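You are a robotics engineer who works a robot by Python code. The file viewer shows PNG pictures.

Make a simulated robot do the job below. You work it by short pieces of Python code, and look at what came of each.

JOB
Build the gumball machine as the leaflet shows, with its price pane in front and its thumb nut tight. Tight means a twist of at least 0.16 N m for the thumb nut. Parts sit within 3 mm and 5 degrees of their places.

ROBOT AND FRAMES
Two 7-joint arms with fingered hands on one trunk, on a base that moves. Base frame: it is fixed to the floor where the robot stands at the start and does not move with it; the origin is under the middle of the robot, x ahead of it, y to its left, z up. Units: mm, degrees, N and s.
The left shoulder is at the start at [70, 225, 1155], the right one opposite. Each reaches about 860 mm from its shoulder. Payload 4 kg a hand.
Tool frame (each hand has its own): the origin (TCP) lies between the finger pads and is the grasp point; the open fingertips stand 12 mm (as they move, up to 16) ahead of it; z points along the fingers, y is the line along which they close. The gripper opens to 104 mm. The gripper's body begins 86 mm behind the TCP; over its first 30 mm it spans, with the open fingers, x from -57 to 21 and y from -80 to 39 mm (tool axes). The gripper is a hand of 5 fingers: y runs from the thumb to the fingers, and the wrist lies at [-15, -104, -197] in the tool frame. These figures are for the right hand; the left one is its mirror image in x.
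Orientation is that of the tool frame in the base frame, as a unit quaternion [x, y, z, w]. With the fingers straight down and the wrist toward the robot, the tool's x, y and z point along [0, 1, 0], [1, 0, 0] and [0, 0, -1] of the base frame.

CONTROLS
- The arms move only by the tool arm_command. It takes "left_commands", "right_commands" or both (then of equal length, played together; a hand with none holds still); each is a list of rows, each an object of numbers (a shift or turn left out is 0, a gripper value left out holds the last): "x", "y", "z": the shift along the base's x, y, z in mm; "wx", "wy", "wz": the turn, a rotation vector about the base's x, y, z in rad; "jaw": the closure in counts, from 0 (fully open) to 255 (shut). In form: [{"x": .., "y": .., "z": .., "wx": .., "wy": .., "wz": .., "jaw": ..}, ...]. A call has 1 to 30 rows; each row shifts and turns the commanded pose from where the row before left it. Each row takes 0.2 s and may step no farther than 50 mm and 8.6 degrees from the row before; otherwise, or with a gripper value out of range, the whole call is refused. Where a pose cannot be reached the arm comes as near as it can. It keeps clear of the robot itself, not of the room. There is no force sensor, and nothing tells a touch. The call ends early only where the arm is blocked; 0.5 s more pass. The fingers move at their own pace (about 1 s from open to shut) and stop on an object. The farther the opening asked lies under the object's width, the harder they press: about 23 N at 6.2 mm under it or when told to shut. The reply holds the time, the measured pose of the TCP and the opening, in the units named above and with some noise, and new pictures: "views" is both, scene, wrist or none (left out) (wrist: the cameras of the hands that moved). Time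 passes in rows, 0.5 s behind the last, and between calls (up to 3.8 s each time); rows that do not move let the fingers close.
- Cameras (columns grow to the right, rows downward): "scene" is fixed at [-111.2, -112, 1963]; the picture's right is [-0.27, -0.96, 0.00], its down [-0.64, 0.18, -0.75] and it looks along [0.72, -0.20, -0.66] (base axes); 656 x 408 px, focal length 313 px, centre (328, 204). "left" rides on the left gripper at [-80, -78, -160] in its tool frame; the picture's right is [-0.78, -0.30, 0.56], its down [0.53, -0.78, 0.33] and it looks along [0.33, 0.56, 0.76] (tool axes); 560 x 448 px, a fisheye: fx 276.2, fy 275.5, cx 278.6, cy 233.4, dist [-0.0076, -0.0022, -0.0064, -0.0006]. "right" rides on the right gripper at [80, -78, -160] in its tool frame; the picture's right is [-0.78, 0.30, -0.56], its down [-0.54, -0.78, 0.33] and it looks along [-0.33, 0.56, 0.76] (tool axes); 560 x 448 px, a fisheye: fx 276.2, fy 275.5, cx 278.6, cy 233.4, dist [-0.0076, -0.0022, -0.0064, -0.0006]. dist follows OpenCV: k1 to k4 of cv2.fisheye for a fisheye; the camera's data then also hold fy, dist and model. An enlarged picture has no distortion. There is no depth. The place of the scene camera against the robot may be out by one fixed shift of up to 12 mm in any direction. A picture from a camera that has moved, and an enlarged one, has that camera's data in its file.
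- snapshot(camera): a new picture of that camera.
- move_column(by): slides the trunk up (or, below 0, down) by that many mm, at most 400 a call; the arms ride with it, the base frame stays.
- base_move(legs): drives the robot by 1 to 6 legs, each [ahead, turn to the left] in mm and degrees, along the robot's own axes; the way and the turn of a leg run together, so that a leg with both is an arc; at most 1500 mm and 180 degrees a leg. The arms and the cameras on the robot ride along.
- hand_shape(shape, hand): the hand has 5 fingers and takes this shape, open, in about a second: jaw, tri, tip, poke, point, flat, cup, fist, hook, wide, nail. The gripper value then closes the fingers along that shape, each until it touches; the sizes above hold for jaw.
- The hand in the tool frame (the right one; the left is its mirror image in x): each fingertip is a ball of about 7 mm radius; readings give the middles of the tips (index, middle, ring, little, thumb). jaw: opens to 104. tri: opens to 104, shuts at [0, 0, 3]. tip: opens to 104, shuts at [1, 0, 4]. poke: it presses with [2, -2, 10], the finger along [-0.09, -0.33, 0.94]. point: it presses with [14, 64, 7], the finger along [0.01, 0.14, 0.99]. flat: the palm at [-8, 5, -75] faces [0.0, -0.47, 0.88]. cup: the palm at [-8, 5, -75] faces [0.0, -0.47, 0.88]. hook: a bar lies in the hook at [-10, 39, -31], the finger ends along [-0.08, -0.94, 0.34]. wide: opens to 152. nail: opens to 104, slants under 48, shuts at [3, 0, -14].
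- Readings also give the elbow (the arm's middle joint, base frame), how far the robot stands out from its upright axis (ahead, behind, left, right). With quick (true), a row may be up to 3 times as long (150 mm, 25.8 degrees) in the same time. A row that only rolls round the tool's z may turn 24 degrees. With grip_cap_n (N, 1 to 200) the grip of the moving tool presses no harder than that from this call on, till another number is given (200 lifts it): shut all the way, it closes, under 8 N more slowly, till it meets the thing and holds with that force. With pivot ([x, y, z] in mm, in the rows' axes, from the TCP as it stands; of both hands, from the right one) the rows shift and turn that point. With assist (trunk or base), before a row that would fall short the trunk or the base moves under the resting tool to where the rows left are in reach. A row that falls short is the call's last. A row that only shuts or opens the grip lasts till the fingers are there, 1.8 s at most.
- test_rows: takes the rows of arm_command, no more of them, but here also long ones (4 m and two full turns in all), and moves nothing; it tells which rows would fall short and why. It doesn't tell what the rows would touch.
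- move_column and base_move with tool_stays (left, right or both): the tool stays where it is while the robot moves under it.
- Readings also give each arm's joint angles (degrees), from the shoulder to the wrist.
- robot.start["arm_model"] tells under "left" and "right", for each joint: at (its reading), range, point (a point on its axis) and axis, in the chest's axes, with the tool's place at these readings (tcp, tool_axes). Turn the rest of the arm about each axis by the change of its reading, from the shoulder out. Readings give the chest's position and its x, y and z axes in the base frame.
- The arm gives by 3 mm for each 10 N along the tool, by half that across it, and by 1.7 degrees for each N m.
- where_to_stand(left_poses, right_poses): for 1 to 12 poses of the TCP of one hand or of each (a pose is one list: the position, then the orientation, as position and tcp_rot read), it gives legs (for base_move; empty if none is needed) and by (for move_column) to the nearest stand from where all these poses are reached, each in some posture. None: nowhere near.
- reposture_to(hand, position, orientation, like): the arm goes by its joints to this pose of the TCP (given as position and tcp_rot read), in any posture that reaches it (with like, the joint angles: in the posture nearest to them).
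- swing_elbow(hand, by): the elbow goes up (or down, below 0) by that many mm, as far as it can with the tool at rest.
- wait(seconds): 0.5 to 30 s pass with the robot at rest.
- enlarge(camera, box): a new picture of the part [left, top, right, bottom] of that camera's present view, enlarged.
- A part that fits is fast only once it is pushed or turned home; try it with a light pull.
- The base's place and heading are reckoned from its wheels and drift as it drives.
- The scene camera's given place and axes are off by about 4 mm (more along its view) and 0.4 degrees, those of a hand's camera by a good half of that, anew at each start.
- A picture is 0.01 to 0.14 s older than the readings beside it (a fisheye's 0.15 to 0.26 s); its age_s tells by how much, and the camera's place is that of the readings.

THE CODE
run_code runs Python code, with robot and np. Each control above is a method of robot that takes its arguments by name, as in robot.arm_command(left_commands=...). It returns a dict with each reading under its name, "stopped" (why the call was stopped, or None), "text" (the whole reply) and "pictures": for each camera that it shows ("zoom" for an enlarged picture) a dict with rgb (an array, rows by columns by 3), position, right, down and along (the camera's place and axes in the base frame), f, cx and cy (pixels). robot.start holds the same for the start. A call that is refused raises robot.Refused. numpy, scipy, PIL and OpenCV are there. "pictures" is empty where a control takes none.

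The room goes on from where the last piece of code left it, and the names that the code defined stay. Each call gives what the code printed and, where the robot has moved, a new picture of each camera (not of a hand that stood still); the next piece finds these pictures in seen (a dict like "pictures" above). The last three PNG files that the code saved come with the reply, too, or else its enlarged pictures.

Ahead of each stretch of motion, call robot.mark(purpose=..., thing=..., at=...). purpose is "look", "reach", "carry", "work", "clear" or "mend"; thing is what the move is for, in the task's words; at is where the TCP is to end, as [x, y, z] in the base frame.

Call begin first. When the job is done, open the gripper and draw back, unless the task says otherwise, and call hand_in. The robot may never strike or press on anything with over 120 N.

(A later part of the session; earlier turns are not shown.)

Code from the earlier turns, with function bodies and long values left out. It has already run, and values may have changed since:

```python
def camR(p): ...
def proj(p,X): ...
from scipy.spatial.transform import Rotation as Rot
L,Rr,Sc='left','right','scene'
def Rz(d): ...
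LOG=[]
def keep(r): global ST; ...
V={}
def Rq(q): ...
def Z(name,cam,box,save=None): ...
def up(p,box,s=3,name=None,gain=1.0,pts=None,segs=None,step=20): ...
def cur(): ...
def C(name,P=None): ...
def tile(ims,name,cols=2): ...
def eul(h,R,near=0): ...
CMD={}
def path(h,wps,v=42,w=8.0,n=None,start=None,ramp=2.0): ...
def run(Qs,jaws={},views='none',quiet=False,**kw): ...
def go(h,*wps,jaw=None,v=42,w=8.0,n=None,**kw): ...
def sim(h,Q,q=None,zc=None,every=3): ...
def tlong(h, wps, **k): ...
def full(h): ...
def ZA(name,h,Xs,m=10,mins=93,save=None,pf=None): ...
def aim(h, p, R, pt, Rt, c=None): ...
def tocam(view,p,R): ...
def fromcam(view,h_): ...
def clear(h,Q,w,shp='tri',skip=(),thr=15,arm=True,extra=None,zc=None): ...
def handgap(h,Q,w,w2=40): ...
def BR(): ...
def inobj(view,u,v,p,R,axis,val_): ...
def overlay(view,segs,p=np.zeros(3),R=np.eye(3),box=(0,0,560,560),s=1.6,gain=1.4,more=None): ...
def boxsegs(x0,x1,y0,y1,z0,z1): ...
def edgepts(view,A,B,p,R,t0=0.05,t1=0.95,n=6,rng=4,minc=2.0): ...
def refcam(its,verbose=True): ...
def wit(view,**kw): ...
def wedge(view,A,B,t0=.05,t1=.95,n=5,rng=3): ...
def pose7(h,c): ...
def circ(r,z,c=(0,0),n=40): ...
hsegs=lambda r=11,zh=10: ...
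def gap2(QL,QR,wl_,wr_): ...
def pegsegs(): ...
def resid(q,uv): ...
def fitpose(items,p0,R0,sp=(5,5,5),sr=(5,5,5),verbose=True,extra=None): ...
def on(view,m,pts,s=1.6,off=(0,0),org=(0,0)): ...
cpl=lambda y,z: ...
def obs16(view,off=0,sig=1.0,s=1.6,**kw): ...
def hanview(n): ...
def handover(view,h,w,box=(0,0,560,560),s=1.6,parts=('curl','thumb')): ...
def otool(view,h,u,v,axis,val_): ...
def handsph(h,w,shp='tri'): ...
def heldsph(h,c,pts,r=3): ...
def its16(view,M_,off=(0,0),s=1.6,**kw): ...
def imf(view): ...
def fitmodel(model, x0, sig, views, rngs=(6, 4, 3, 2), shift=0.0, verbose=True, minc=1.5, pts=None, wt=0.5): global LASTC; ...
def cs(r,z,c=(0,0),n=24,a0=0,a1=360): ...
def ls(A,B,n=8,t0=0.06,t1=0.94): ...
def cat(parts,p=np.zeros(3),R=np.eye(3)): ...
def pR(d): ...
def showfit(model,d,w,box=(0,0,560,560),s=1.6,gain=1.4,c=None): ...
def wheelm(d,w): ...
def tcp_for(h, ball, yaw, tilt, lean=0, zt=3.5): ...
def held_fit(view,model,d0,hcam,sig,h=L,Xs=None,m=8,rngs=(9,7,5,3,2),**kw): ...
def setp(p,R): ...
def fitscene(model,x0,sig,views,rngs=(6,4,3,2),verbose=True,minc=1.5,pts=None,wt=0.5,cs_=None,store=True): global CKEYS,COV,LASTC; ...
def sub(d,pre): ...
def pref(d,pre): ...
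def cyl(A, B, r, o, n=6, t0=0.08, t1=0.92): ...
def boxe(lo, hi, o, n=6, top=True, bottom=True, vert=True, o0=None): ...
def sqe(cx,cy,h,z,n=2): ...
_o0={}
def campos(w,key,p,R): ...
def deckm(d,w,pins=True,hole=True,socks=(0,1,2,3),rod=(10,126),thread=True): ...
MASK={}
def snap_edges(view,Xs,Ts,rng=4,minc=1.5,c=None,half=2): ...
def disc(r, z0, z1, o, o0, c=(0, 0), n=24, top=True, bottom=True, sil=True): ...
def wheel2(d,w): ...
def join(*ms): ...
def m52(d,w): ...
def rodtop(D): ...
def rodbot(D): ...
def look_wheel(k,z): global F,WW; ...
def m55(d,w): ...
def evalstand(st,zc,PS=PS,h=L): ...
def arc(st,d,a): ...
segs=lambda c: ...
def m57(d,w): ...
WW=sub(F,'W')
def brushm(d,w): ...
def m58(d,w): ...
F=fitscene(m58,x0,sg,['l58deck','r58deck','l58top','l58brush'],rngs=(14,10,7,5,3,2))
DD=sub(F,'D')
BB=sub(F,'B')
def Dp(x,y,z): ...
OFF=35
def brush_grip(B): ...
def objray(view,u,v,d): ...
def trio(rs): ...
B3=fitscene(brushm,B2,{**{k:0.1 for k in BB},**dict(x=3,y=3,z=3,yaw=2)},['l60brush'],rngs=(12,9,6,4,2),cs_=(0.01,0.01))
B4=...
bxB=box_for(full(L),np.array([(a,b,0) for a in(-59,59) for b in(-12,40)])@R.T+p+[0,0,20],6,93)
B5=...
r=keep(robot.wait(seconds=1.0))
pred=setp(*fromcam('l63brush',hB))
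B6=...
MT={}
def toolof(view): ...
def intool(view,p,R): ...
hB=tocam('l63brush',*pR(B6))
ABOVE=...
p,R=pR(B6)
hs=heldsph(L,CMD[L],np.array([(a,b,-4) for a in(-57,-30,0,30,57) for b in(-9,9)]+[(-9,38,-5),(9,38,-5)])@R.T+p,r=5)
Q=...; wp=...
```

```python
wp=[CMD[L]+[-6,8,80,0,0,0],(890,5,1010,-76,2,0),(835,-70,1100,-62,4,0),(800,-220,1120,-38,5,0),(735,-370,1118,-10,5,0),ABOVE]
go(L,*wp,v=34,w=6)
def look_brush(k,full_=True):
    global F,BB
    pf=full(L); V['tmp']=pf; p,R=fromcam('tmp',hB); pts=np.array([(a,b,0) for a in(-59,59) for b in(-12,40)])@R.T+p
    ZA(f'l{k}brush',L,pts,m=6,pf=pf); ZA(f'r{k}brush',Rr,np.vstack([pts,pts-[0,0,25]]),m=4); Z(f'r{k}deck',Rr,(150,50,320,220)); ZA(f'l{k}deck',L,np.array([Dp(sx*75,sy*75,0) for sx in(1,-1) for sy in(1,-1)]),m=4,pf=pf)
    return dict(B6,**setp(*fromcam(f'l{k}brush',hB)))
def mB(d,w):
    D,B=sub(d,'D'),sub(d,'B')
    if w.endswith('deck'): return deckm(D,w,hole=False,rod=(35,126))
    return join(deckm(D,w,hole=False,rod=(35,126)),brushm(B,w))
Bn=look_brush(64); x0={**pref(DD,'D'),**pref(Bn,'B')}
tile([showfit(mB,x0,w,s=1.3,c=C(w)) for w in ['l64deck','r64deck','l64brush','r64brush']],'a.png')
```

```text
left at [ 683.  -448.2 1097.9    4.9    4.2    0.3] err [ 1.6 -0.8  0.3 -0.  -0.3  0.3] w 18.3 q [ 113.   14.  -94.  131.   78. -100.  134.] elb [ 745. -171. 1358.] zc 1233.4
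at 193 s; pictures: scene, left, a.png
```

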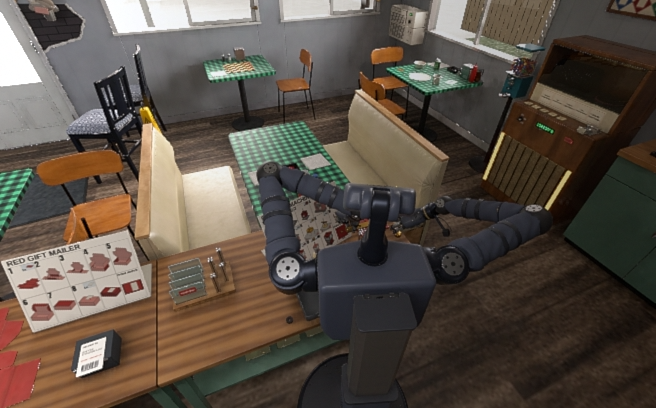

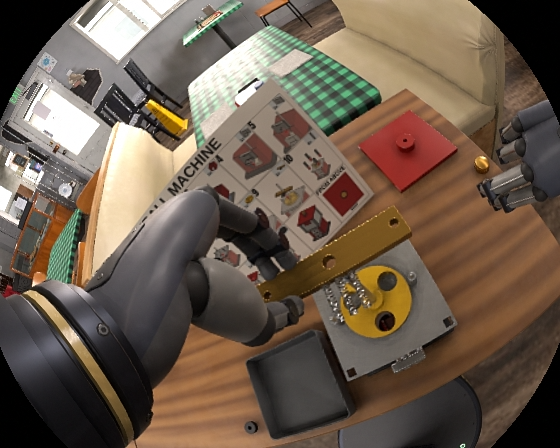

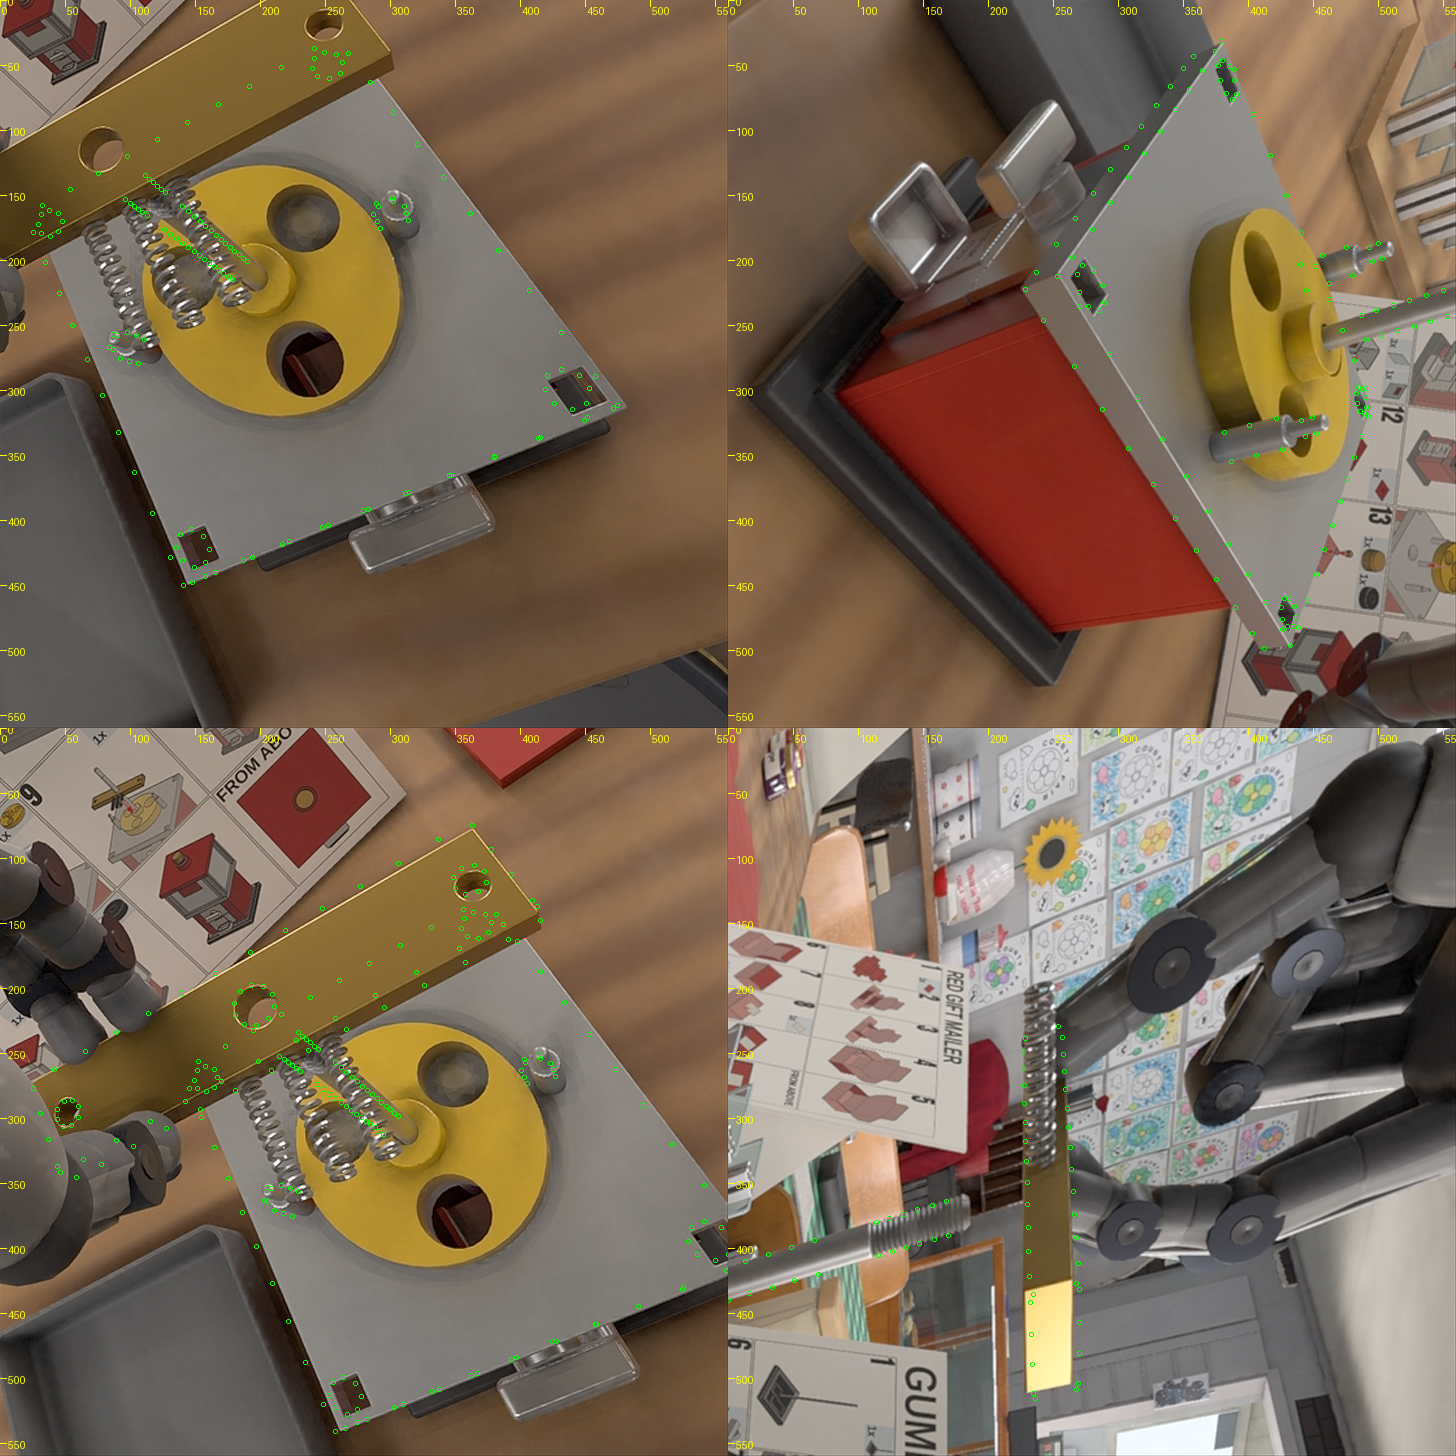

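```python
def mB(d,w):
    D,B=sub(d,'D'),sub(d,'B')
    if w[0]=='l': return join(deckm(D,w,hole=False,rod=None,thread=False,socks=(2,3)),wheel2(dict(WW,x=D['x']+WO[0],y=D['y']+WO[1],z=D['z']+WO[2],yaw=D['yaw']+60.03),w)) if w.endswith('deck') else brushm(B,w)
    if w.endswith('deck'): return deckm(D,w,hole=False,rod=(35,126))
    return join(deckm(D,w,hole=False,rod=(35,126)),brushm(B,w))
WO=(-0.06,0.29,16.26)
MASK['l64deck']=[[(0,0),(290,0),(305,55),(160,135),(200,230),(130,275),(60,200),(0,270)]]
MASK['l64brush']=[[(0,280),(45,315),(120,290),(145,320),(140,350),(0,440)],[(30,200),(125,195),(130,230),(60,262)],[(180,268),(265,228),(320,330),(215,375)]]
sg={**{k_:0.03 for k_ in x0},**pref(dict(x=3,y=3,z=3,rx=2,ry=2,yaw=2,t=.3,b=.2,a=.2),'B'),**pref(dict(x=1,y=1,z=.5,yaw=.3),'D')}
F=fitscene(mB,x0,sg,['l64deck','r64deck','l64brush','r64brush'],rngs=(10,7,5,3,2)); BB=sub(F,'B'); DD=sub(F,'D')
p,R=pR(BB); print('hole bottom',(p+R@[0,0,-BB['t']]).round(2),'rod top',rodtop(DD).round(2),Rot.from_matrix(R).as_euler('ZYX',degrees=True).round(2))
tile([showfit(mB,F,w,s=1.3) for w in ['l64deck','r64deck','l64brush','r64brush']],'a.png')
```

```text
Traceback (most recent call last):
  File "code169", line 10, in <module>
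    F=fitscene(mB,x0,sg,['l64deck','r64deck','l64brush','r64brush'],rngs=(10,7,5,3,2)); BB=sub(F,'B'); DD=sub(F,'D')
  File "code144", line 25, in fitscene
    r=f(x); J=np.stack([(f(x+1e-4*np.eye(len(x))[j])-r)/1e-4 for j in range(len(x))],1); w_=1/(1+(r/fs)**2)
  File "code144", line 20, in f
    for w,(I,U,N) in E.items(): r.append(wt*((proj(cam(w,x),model(d,w)[0][I])-U)*N).sum(1))
                                                            ~~~~~~~~~~~~~^^^
IndexError: index 197 is out of bounds for axis 0 with size 196
at 193 s; pictures: none, as the robot has not moved
```

```python
for w in ['l64deck','r64deck','l64brush','r64brush']:
    m=mB(x0,w); E=snap_edges(w,*m,rng=10); print(w,m[0].shape,m[1].shape,max(e[0] for e in E))
print(x0)
```

```text
l64deck (276, 3) (276, 3) 274
r64deck (158, 3) (158, 3) 137
l64brush (74, 3) (74, 3) 73
r64brush (196, 3) (196, 3) 194
{'Dx': 684.782146176865, 'Dy': -481.66060917358834, 'Dz': 920.3241433314623, 'Drx': -0.0632589597087283, 'Dry': -0.03263444063880607, 'Dyaw': 5.9689197291699685, 'Dh': 74.78213203479254, 'Dt': 13.55785442430502, 'Drh': 13.393782240867317, 'Deh': 29.022819956253322, 'Dq': 65.90423077832132, 'Ds': 5.348192117478229, 'Dpy': 51.92469319673924, 'Dpr': 4.828154819217635, 'Dpr2': 2.4441735046780853, 'Dtx': 0.15200836907194248, 'Dty': -0.6843202776868379, 'Dtz': 153.99999551300664, 'Dbx': -0.05434940447234478, 'Dby': -0.5580818389738135, 'Drr': 3.9389093196347154, 'Drt': 3.6896905092300676, 'Bx': np.float64(686.5505096264931), 'By': np.float64(-483.50855097798905), 'Bz': np.float64(1095.3800474355858), 'Byaw': np.float64(95.82804483786778), 'Ba': 58.94379590836246, 'Bb': 11.897319062304163, 'Bt': 8.4554475680509, 'Brc': 4.794803279979431, 'Bre': 3.212335214590881, 'Be': 51.977268506162346, 'Brx': np.float64(0.24371979224128953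), 'Bry': np.float64(-0.3230533930460029)}
at 193 s; pictures: none, as the robot has not moved
```

```python
sizes={}
def mdbg(d,w):
    m=mB(d,w); sizes.setdefault(w,set()).add(len(m[0])); return m
try: F=fitscene(mdbg,x0,sg,['l64deck','r64deck','l64brush','r64brush'],rngs=(10,7,5,3,2))
except Exception as e: print(e)
print(sizes, _o0[('r64brush','brush')])
```

```text
index 197 is out of bounds for axis 0 with size 196
{'l64deck': {276}, 'r64deck': {158}, 'l64brush': {74}, 'r64brush': {212, 196}} [-283.52  144.53   -8.33]
at 193 s; pictures: none, as the robot has not moved
```

```python
_vis={}
def boxe(lo,hi,o,n=6,top=True,bottom=True,vert=True,o0=None,key=''):
    lo=np.array(lo,float);hi=np.array(hi,float); o=o if o0 is None else o0; out=[]; B=[lo,hi]
    vs=_vis.setdefault((tuple(np.round(o,4)),key),(o<lo,o>hi)); vis=lambda ax,s:vs[s][ax]
    for ax in range(3):
        a,b=[k for k in range(3) if k!=ax]
        for sa in(0,1):
            for sb in(0,1):
                if not(vis(a,sa) or vis(b,sb)): continue
                if ax==2 and not vert: continue
                if ax<2 and ((sb and not top) or (not sb and not bottom)): continue
                A=np.zeros(3);A[a]=B[sa][a];A[b]=B[sb][b];A[ax]=lo[ax];E=A.copy();E[ax]=hi[ax]; out.append(ls(A,E,n if np.isscalar(n) else n[ax]))
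    return out
F=fitscene(mB,x0,sg,['l64deck','r64deck','l64brush','r64brush'],rngs=(10,7,5,3,2)); BB=sub(F,'B'); DD=sub(F,'D')
p,R=pR(BB); print('hole bottom',(p+R@[0,0,-BB['t']]).round(2),'rod top',rodtop(DD).round(2),Rot.from_matrix(R).as_euler('ZYX',degrees=True).round(2))
tile([showfit(mB,F,w,s=1.3) for w in ['l64deck','r64deck','l64brush','r64brush']],'a.png')
```

```text
Dx=684.39±0.54 Dy=-482.89±0.55 Dz=920.39±0.40 Dyaw=5.65±0.12 Bx=686.23±0.49 By=-482.47±0.48 Bz=1094.94±0.45 Byaw=95.14±0.22 Ba=58.91±0.17 Bb=11.86±0.12 Bt=8.44±0.21 Brx=0.76±0.27 Bry=0.21±0.97
  cams {'st78left': [-0.35, 0.2, 0.31, 0.05, 0.16, -0.01], 'st78right': [0.06, 0.11, -0.03, -0.01, 0.01, -0.0]} n [180, 102, 52, 36] med 0.17 pts 
hole bottom [ 686.2  -482.36 1086.5 ] rod top [ 684.52 -483.39 1074.39] [95.14 -0.78  0.14]
at 193 s; pictures: a.png
```

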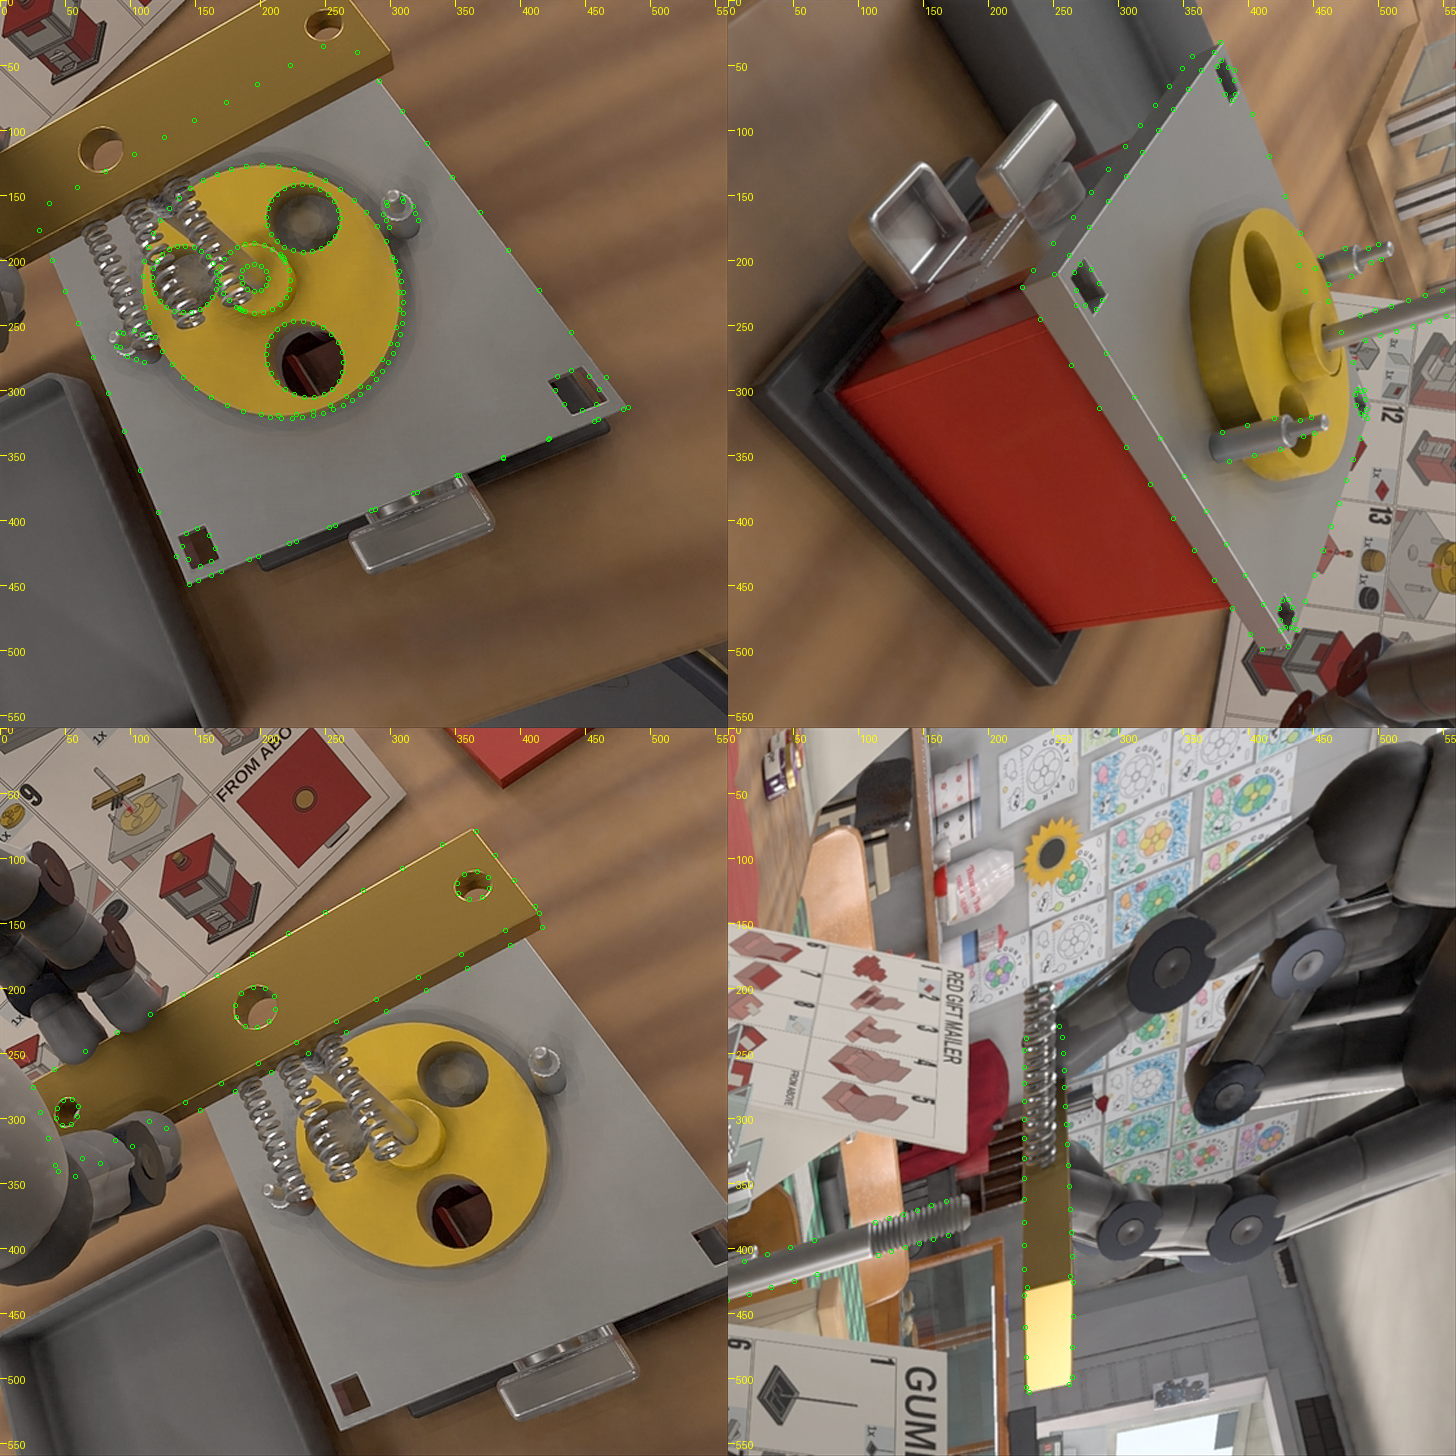

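```python
def fit_brush(k,fixD=True,views=None):
    global F,BB,hB,DD
    Bn=look_brush(k); Bn.update({q:BB[q] for q in 'a b t rc re e'.split()}); MASK[f'l{k}brush']=MASK['l64brush']
    p,R=pR(Bn); pg=proj(V[f'l{k}deck'],np.array([(-62,-15,2),(62,-15,2),(62,16,-9),(13,16,-9),(13,43,-9),(-13,43,-9),(-13,16,-9),(-62,16,-9)])@R.T+p); MASK[f'l{k}deck']=[pg.tolist()]
    x0={**pref(DD,'D'),**pref(Bn,'B')}; sg={**{k_:0.02 for k_ in x0},**pref(dict(x=2,y=2,z=2,rx=1,ry=1,yaw=1),'B'),**({} if fixD else pref(dict(x=1,y=1,z=.5,yaw=.3),'D'))}
    vs=[f'l{k}deck',f'r{k}deck',f'l{k}brush',f'r{k}brush']
    F=fitscene(mB,x0,sg,vs,rngs=(8,5,3,2)); BB=sub(F,'B'); DD=sub(F,'D'); hB=tocam(f'l{k}brush',*pR(BB))
    p,R=pR(BB); print('hole bottom',(p+R@[0,0,-BB['t']]).round(2),'rod top',rodtop(DD).round(2),Rot.from_matrix(R).as_euler('ZYX',degrees=True).round(2))
    tile([showfit(mB,F,w,s=1.3) for w in vs],'a.png')
hB=tocam('l64brush',*pR(BB))
tgt=aim(L,*pR(BB),rodtop(DD)+[0,0,8.45+1.5],Rz(DD['yaw']+90)); print(tgt.round(2))
go(L,tgt,v=8); fit_brush(65)
```

```text
[ 679.4  -448.29 1086.47    5.4     5.29    0.16]
left at [ 680.6 -449.  1088.1    5.3    5.5    0.4] err [ 1.2 -0.7  1.6 -0.1  0.2  0.2] w 17.5 q [112.  13. -96. 132.  76. -99. 137.] elb [ 745. -177. 1349.] zc 1233.4
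Bx=682.31±0.25 By=-483.76±0.28 Bz=1083.48±0.31 Byaw=94.22±0.22 Brx=0.23±0.25 Bry=-0.00±0.74
  cams {'st79left': [-0.67, -0.21, -0.29, 0.05, 0.16, -0.02], 'st79right': [0.2, -0.15, 0.16, -0.04, -0.04, 0.01]} n [169, 103, 51, 41] med 0.22 pts 
hole bottom [ 682.31 -483.73 1075.04] rod top [ 684.52 -483.39 1074.39] [94.22 -0.23 -0.02]
at 194 s; pictures: scene, left, a.png
```

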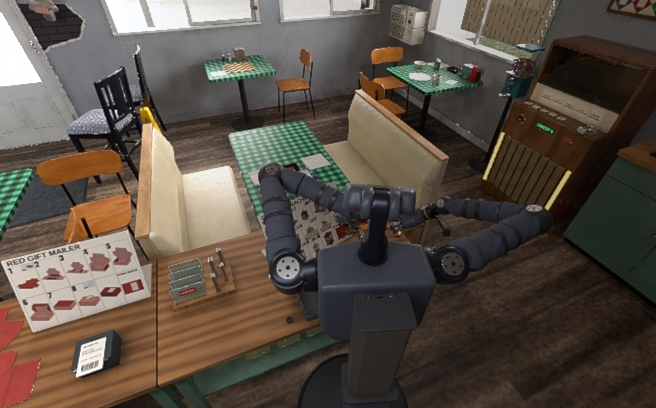

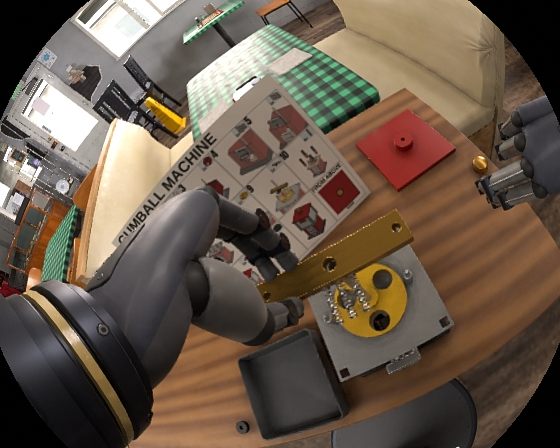

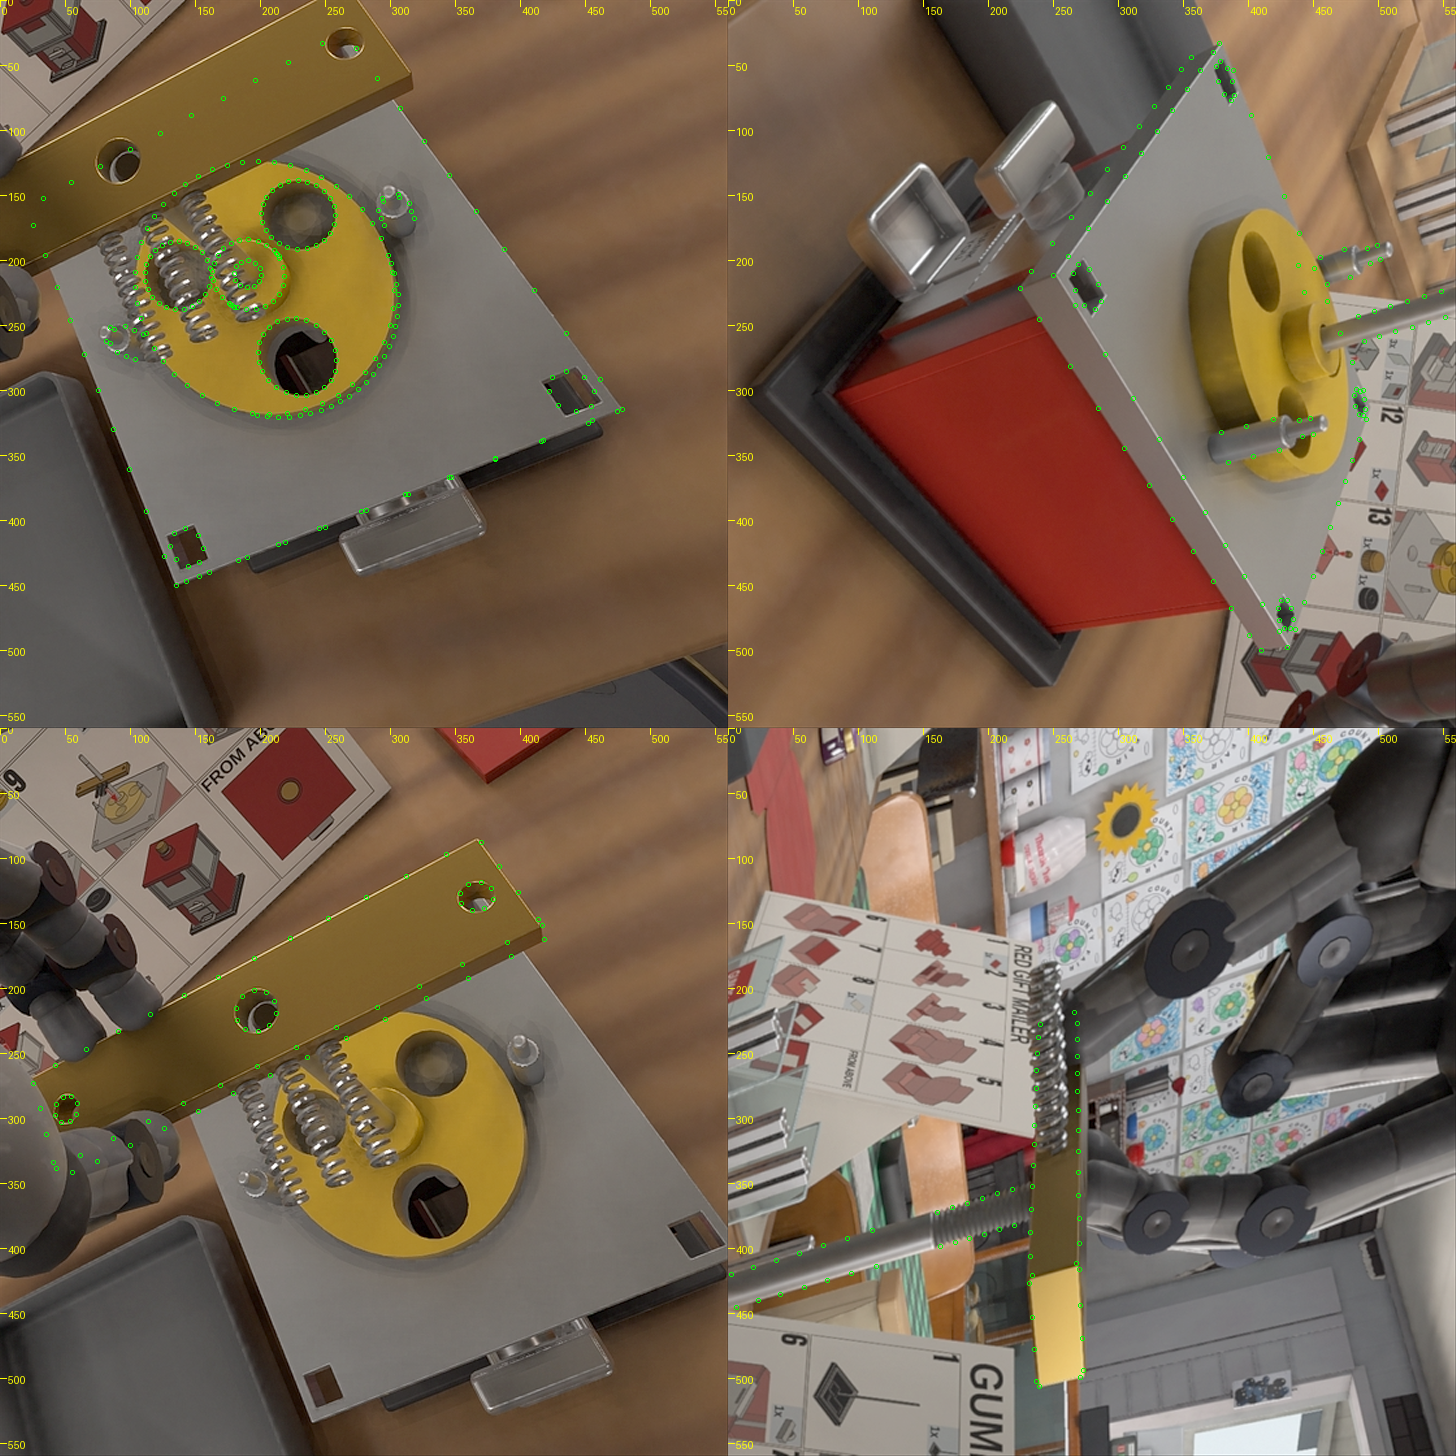

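```python
for w,d in (('l63brush',B6),('l65brush',BB)):
    p,R=intool(w,*pR(d)); print(w,[(p+R@[OFF+dx,dy,0]).round(1) for dx,dy in((-9,-12),(9,-12),(0,12))])
print(ST['left_fingertips'])
p,R=pR(BB); ZA('l65h',L,[p],m=4)
overlay('l65h',[circ(4.8,0),circ(4.8,-8.45)],p,R,more=[np.array(circ(2.7,0))+rodtop(DD),np.array(circ(3.7,-1))+rodtop(DD)],box=(180,180,380,380),s=4).save('a.png')
up(V['l65h'],(0,0,560,560),1.5,gain=1.5).save('b.png')
```

```text
l63brush [array([-8.5, 12. ,  3.4]), array([ 9.4, 11.7,  2. ]), array([  0. , -12.2,   2.7])]
l65brush [array([-8.7, 10.9,  3.9]), array([ 9.2, 11.2,  2.2]), array([  0.7, -12.9,   2.8])]
[[-8.5, 16.1, 4.0], [9.5, 15.9, 3.5], [25.3, -3.7, -65.0], [36.8, -6.5, -69.9], [1.5, -17.0, 3.1]]
at 194 s; pictures: a.png, b.png
```

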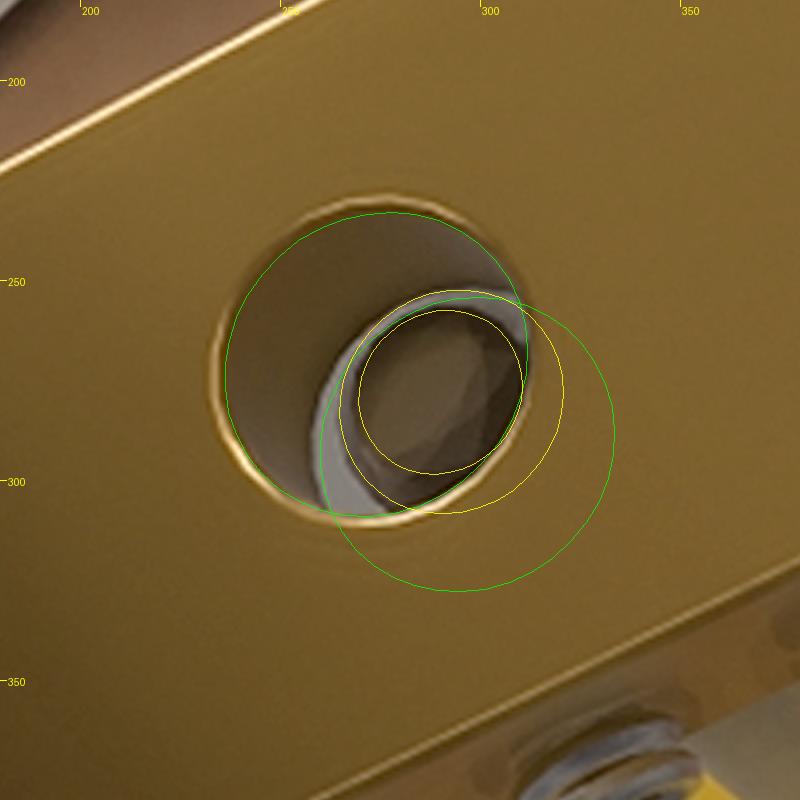

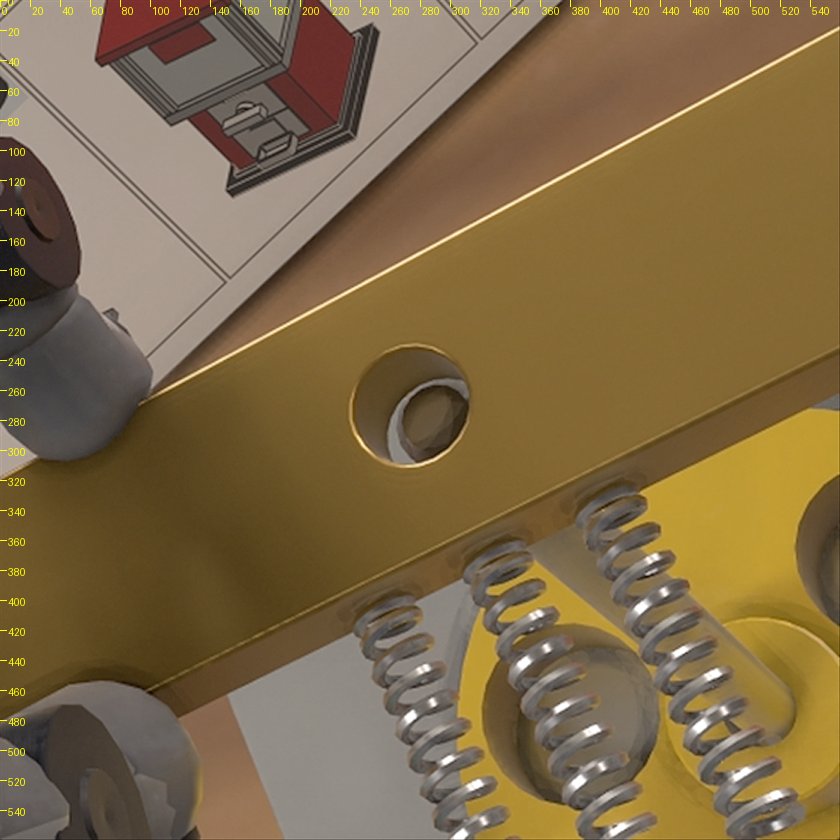

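```python
p,R=pR(BB); tgt=aim(L,p,R,rodtop(DD)+[-0.5,0,8.45+0.8],Rz(DD['yaw']+90)); print(tgt.round(2))
run({L:np.vstack([[tgt],path(L,[tgt-[0,0,13,0,0,0]],v=4,start=tgt,ramp=1)])})
fit_brush(66)
```

```text
[ 680.23 -448.   1086.49    6.83    5.52    0.13]
left at [ 681.8 -449.9 1074.4    6.8    5.5    0.4] err [ 1.6 -1.9  0.9  0.  -0.1  0.3] w 17.3 q [ 110.   13.  -97.  132.   74. -100.  139.] elb [ 745. -184. 1347.] zc 1233.4
Bx=684.17±0.23 By=-483.21±0.28 Bz=1073.10±0.28 Byaw=95.86±0.20 Brx=-0.17±0.21 Bry=-0.37±0.58
  cams {'st80left': [-0.52, -0.02, -0.33, 0.08, 0.13, 0.0], 'st80right': [0.23, -0.21, 0.17, -0.03, -0.05, 0.03]} n [166, 108, 49, 53] med 0.22 pts 
hole bottom [ 684.22 -483.23 1064.66] rod top [ 684.52 -483.4  1074.39] [95.85  0.21 -0.35]
at 195 s; pictures: scene, left, a.png
```

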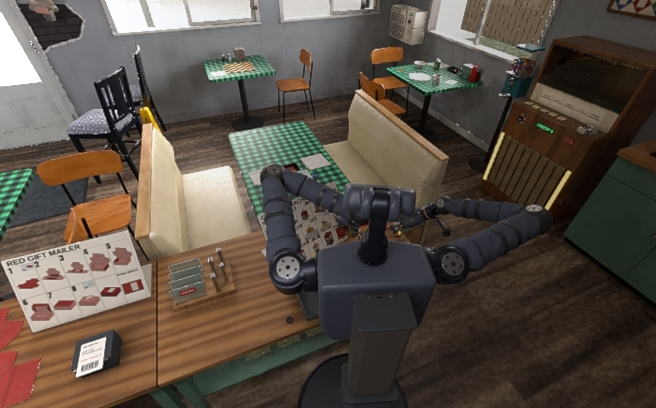

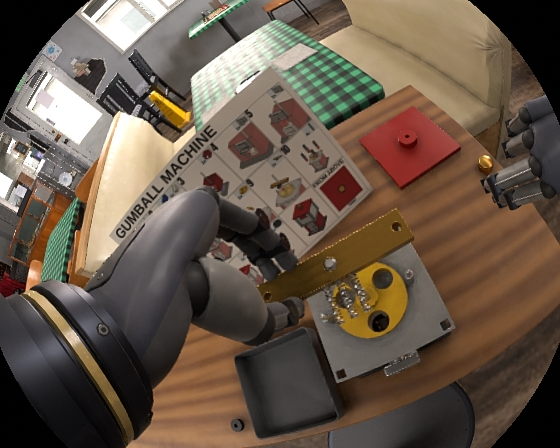

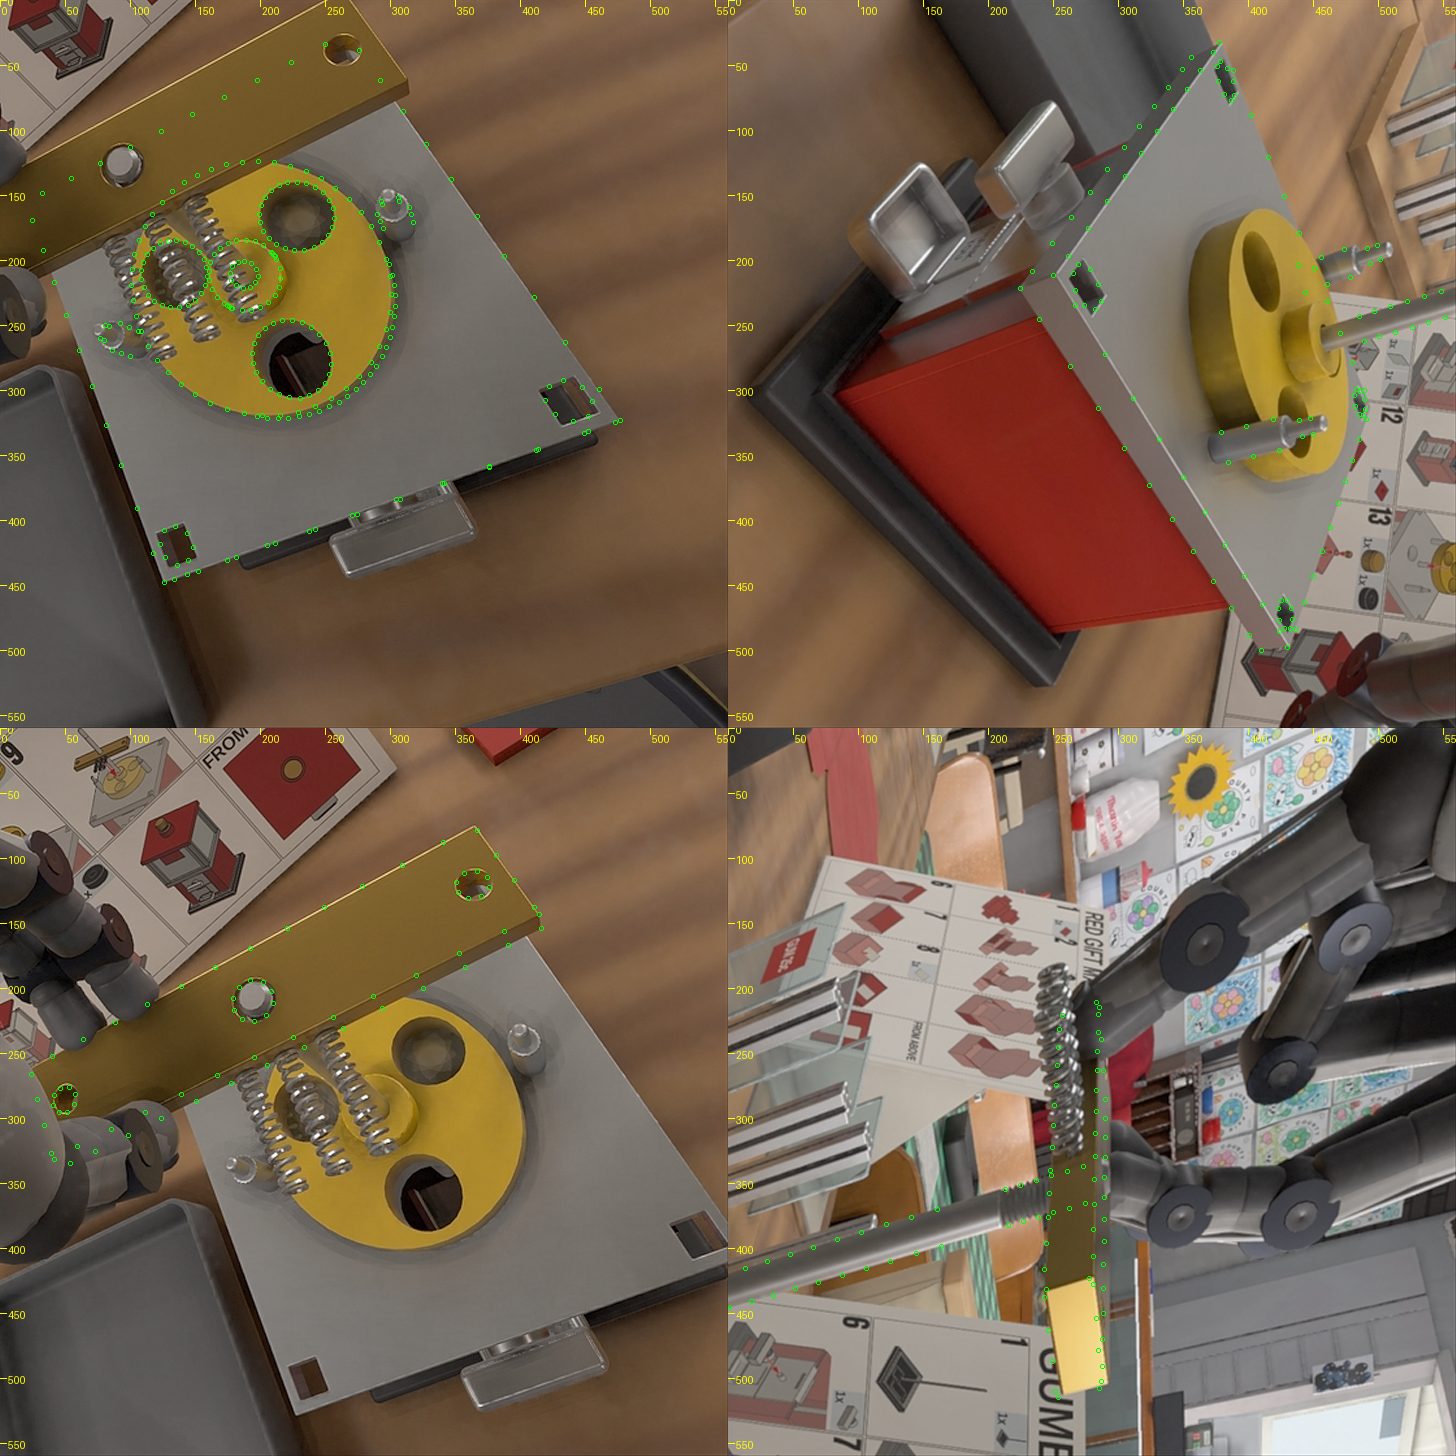

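```python
p,R=pR(BB); tgt=aim(L,p,R,Dp(0,-0.25,41.1+3+8.45),Rz(DD['yaw']+90)); print(tgt.round(2))
Q=path(L,[tgt],v=13,ramp=3); clear(L,Q,18,thr=16); print(tlong(L,[tgt-[0,0,15,0,0,0]]))
run({L:Q})
def mB(d,w):
    D,B=sub(d,'D'),sub(d,'B')
    if w[0]=='l': return deckm(D,w,hole=False,rod=(60,126),thread=False,socks=(1,2,3),pins=False) if w.endswith('deck') else brushm(B,w)
    if w.endswith('deck'): return deckm(D,w,hole=False,rod=(60,126))
    return join(deckm(D,w,hole=False,rod=(60,126)),brushm(B,w))
fit_brush(67)
p,R=pR(BB); print([ (p+R@[s*52,0,-8.45]-Dp(0,s*51.95,41.1)).round(2) for s in(1,-1)])
```

```text
[ 680.57 -447.87  973.45    6.63    5.31   -0.22]
clear: fing/pinL 6@10, thumb/pinL 12@10, palm/rod 16@10
5 rows: every row is in reach
left at [ 681.4 -449.8  973.8    6.8    5.     0. ] err [ 0.8 -1.9  0.4  0.2 -0.3  0.2] w 17.3 q [ 101.    8. -111.  131.   59.  -96.  146.] elb [ 761. -208. 1287.] zc 1231.1
Bx=684.68±0.19 By=-483.74±0.25 Bz=973.38±0.24 Byaw=96.62±0.19 Brx=-0.02±0.18 Bry=-0.57±0.58
  cams {'st81left': [-1.06, 0.11, -0.68, -0.01, 0.11, -0.01], 'st81right': [0.27, -0.24, 0.27, -0.02, -0.06, 0.01]} n [84, 100, 48, 96] med 0.36 pts 
hole bottom [ 684.77 -483.75  964.94] rod top [ 684.52 -483.41 1074.39] [96.62  0.08 -0.57]
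[array([-0.48, -0.93,  3.42]), array([ 1.27, -0.85,  3.46])]
at 198 s; pictures: scene, left, a.png
```

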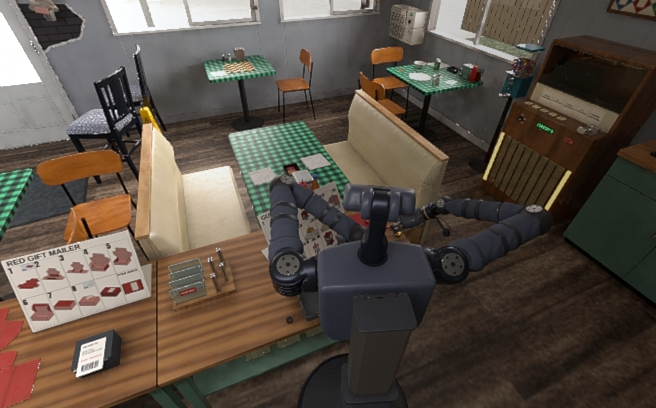

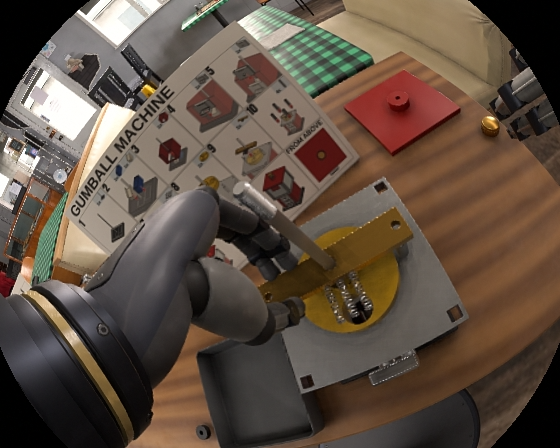

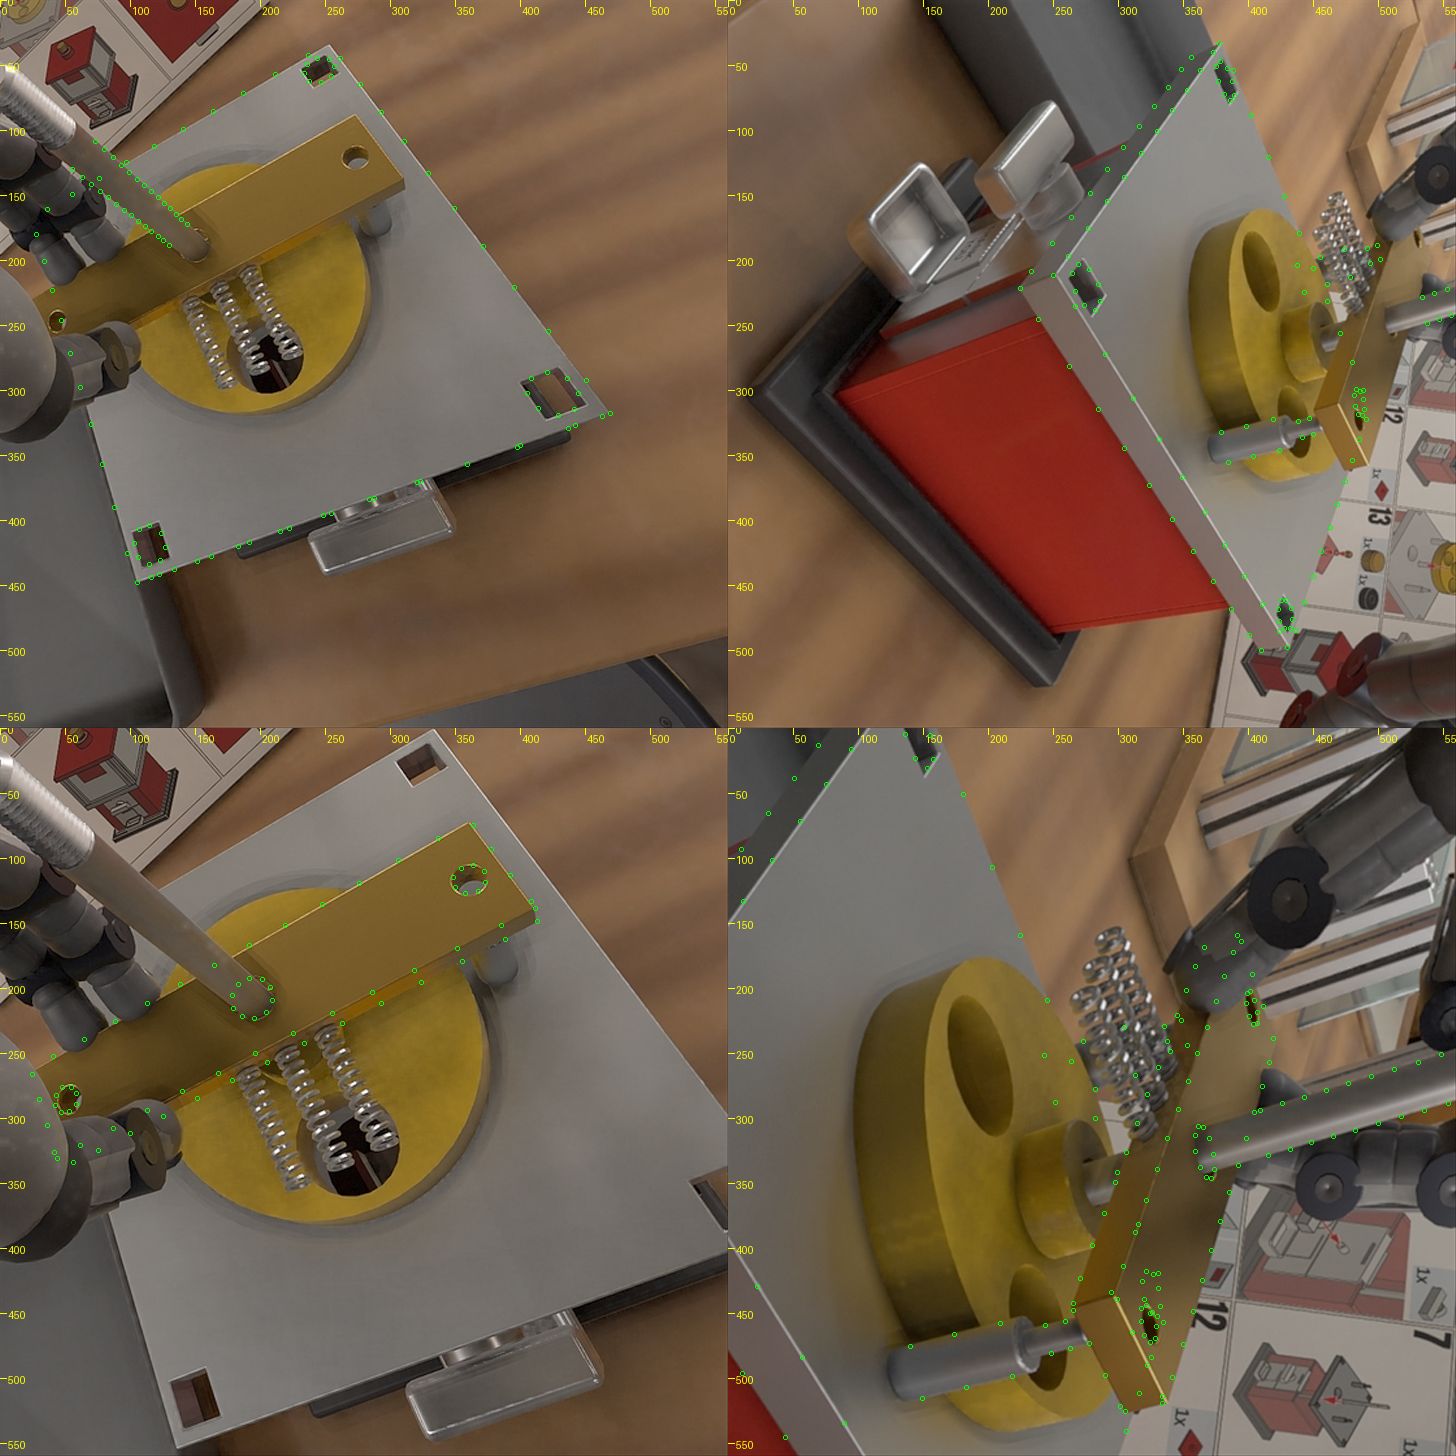

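```python
p,R=pR(BB); tgt=aim(L,p,R,Dp(0,-0.1,41.1+2+8.45),Rz(DD['yaw']+90)); print(tgt.round(2))
run({L:np.vstack([[tgt],path(L,[tgt-[0,0,9,0,0,0]],v=3.5,start=tgt,ramp=1)])})
fit_brush(68)
p,R=pR(BB); print([ (p+R@[s*52,0,-8.45]-Dp(0,s*51.95,41.1)).round(2) for s in(1,-1)])
```

```text
[ 680.87 -447.    972.06    5.67    5.23   -0.78]
left at [ 683.3 -447.5  963.2    6.     5.2   -0.7] err [ 2.4 -0.5  0.1  0.3  0.   0.1] w 17.3 q [  99.    9. -113.  131.   57.  -94.  146.] elb [ 762. -205. 1276.] zc 1231.1
Bx=684.50±0.22 By=-482.34±0.25 Bz=961.35±0.23 Byaw=95.66±0.22 Brx=-0.54±0.21 Bry=-0.52±0.62
  cams {'st82left': [-0.63, 0.11, -1.01, 0.03, 0.04, 0.03], 'st82right': [0.24, -0.18, 0.18, -0.04, -0.05, 0.01]} n [66, 95, 44, 95] med 0.37 pts 
hole bottom [ 684.58 -482.42  952.91] rod top [ 684.52 -483.42 1074.38] [95.66  0.59 -0.46]
[array([ 0.2 ,  0.48, -9.06]), array([ 0.22,  0.39, -8.1 ])]
at 199 s; pictures: scene, left, a.png
```

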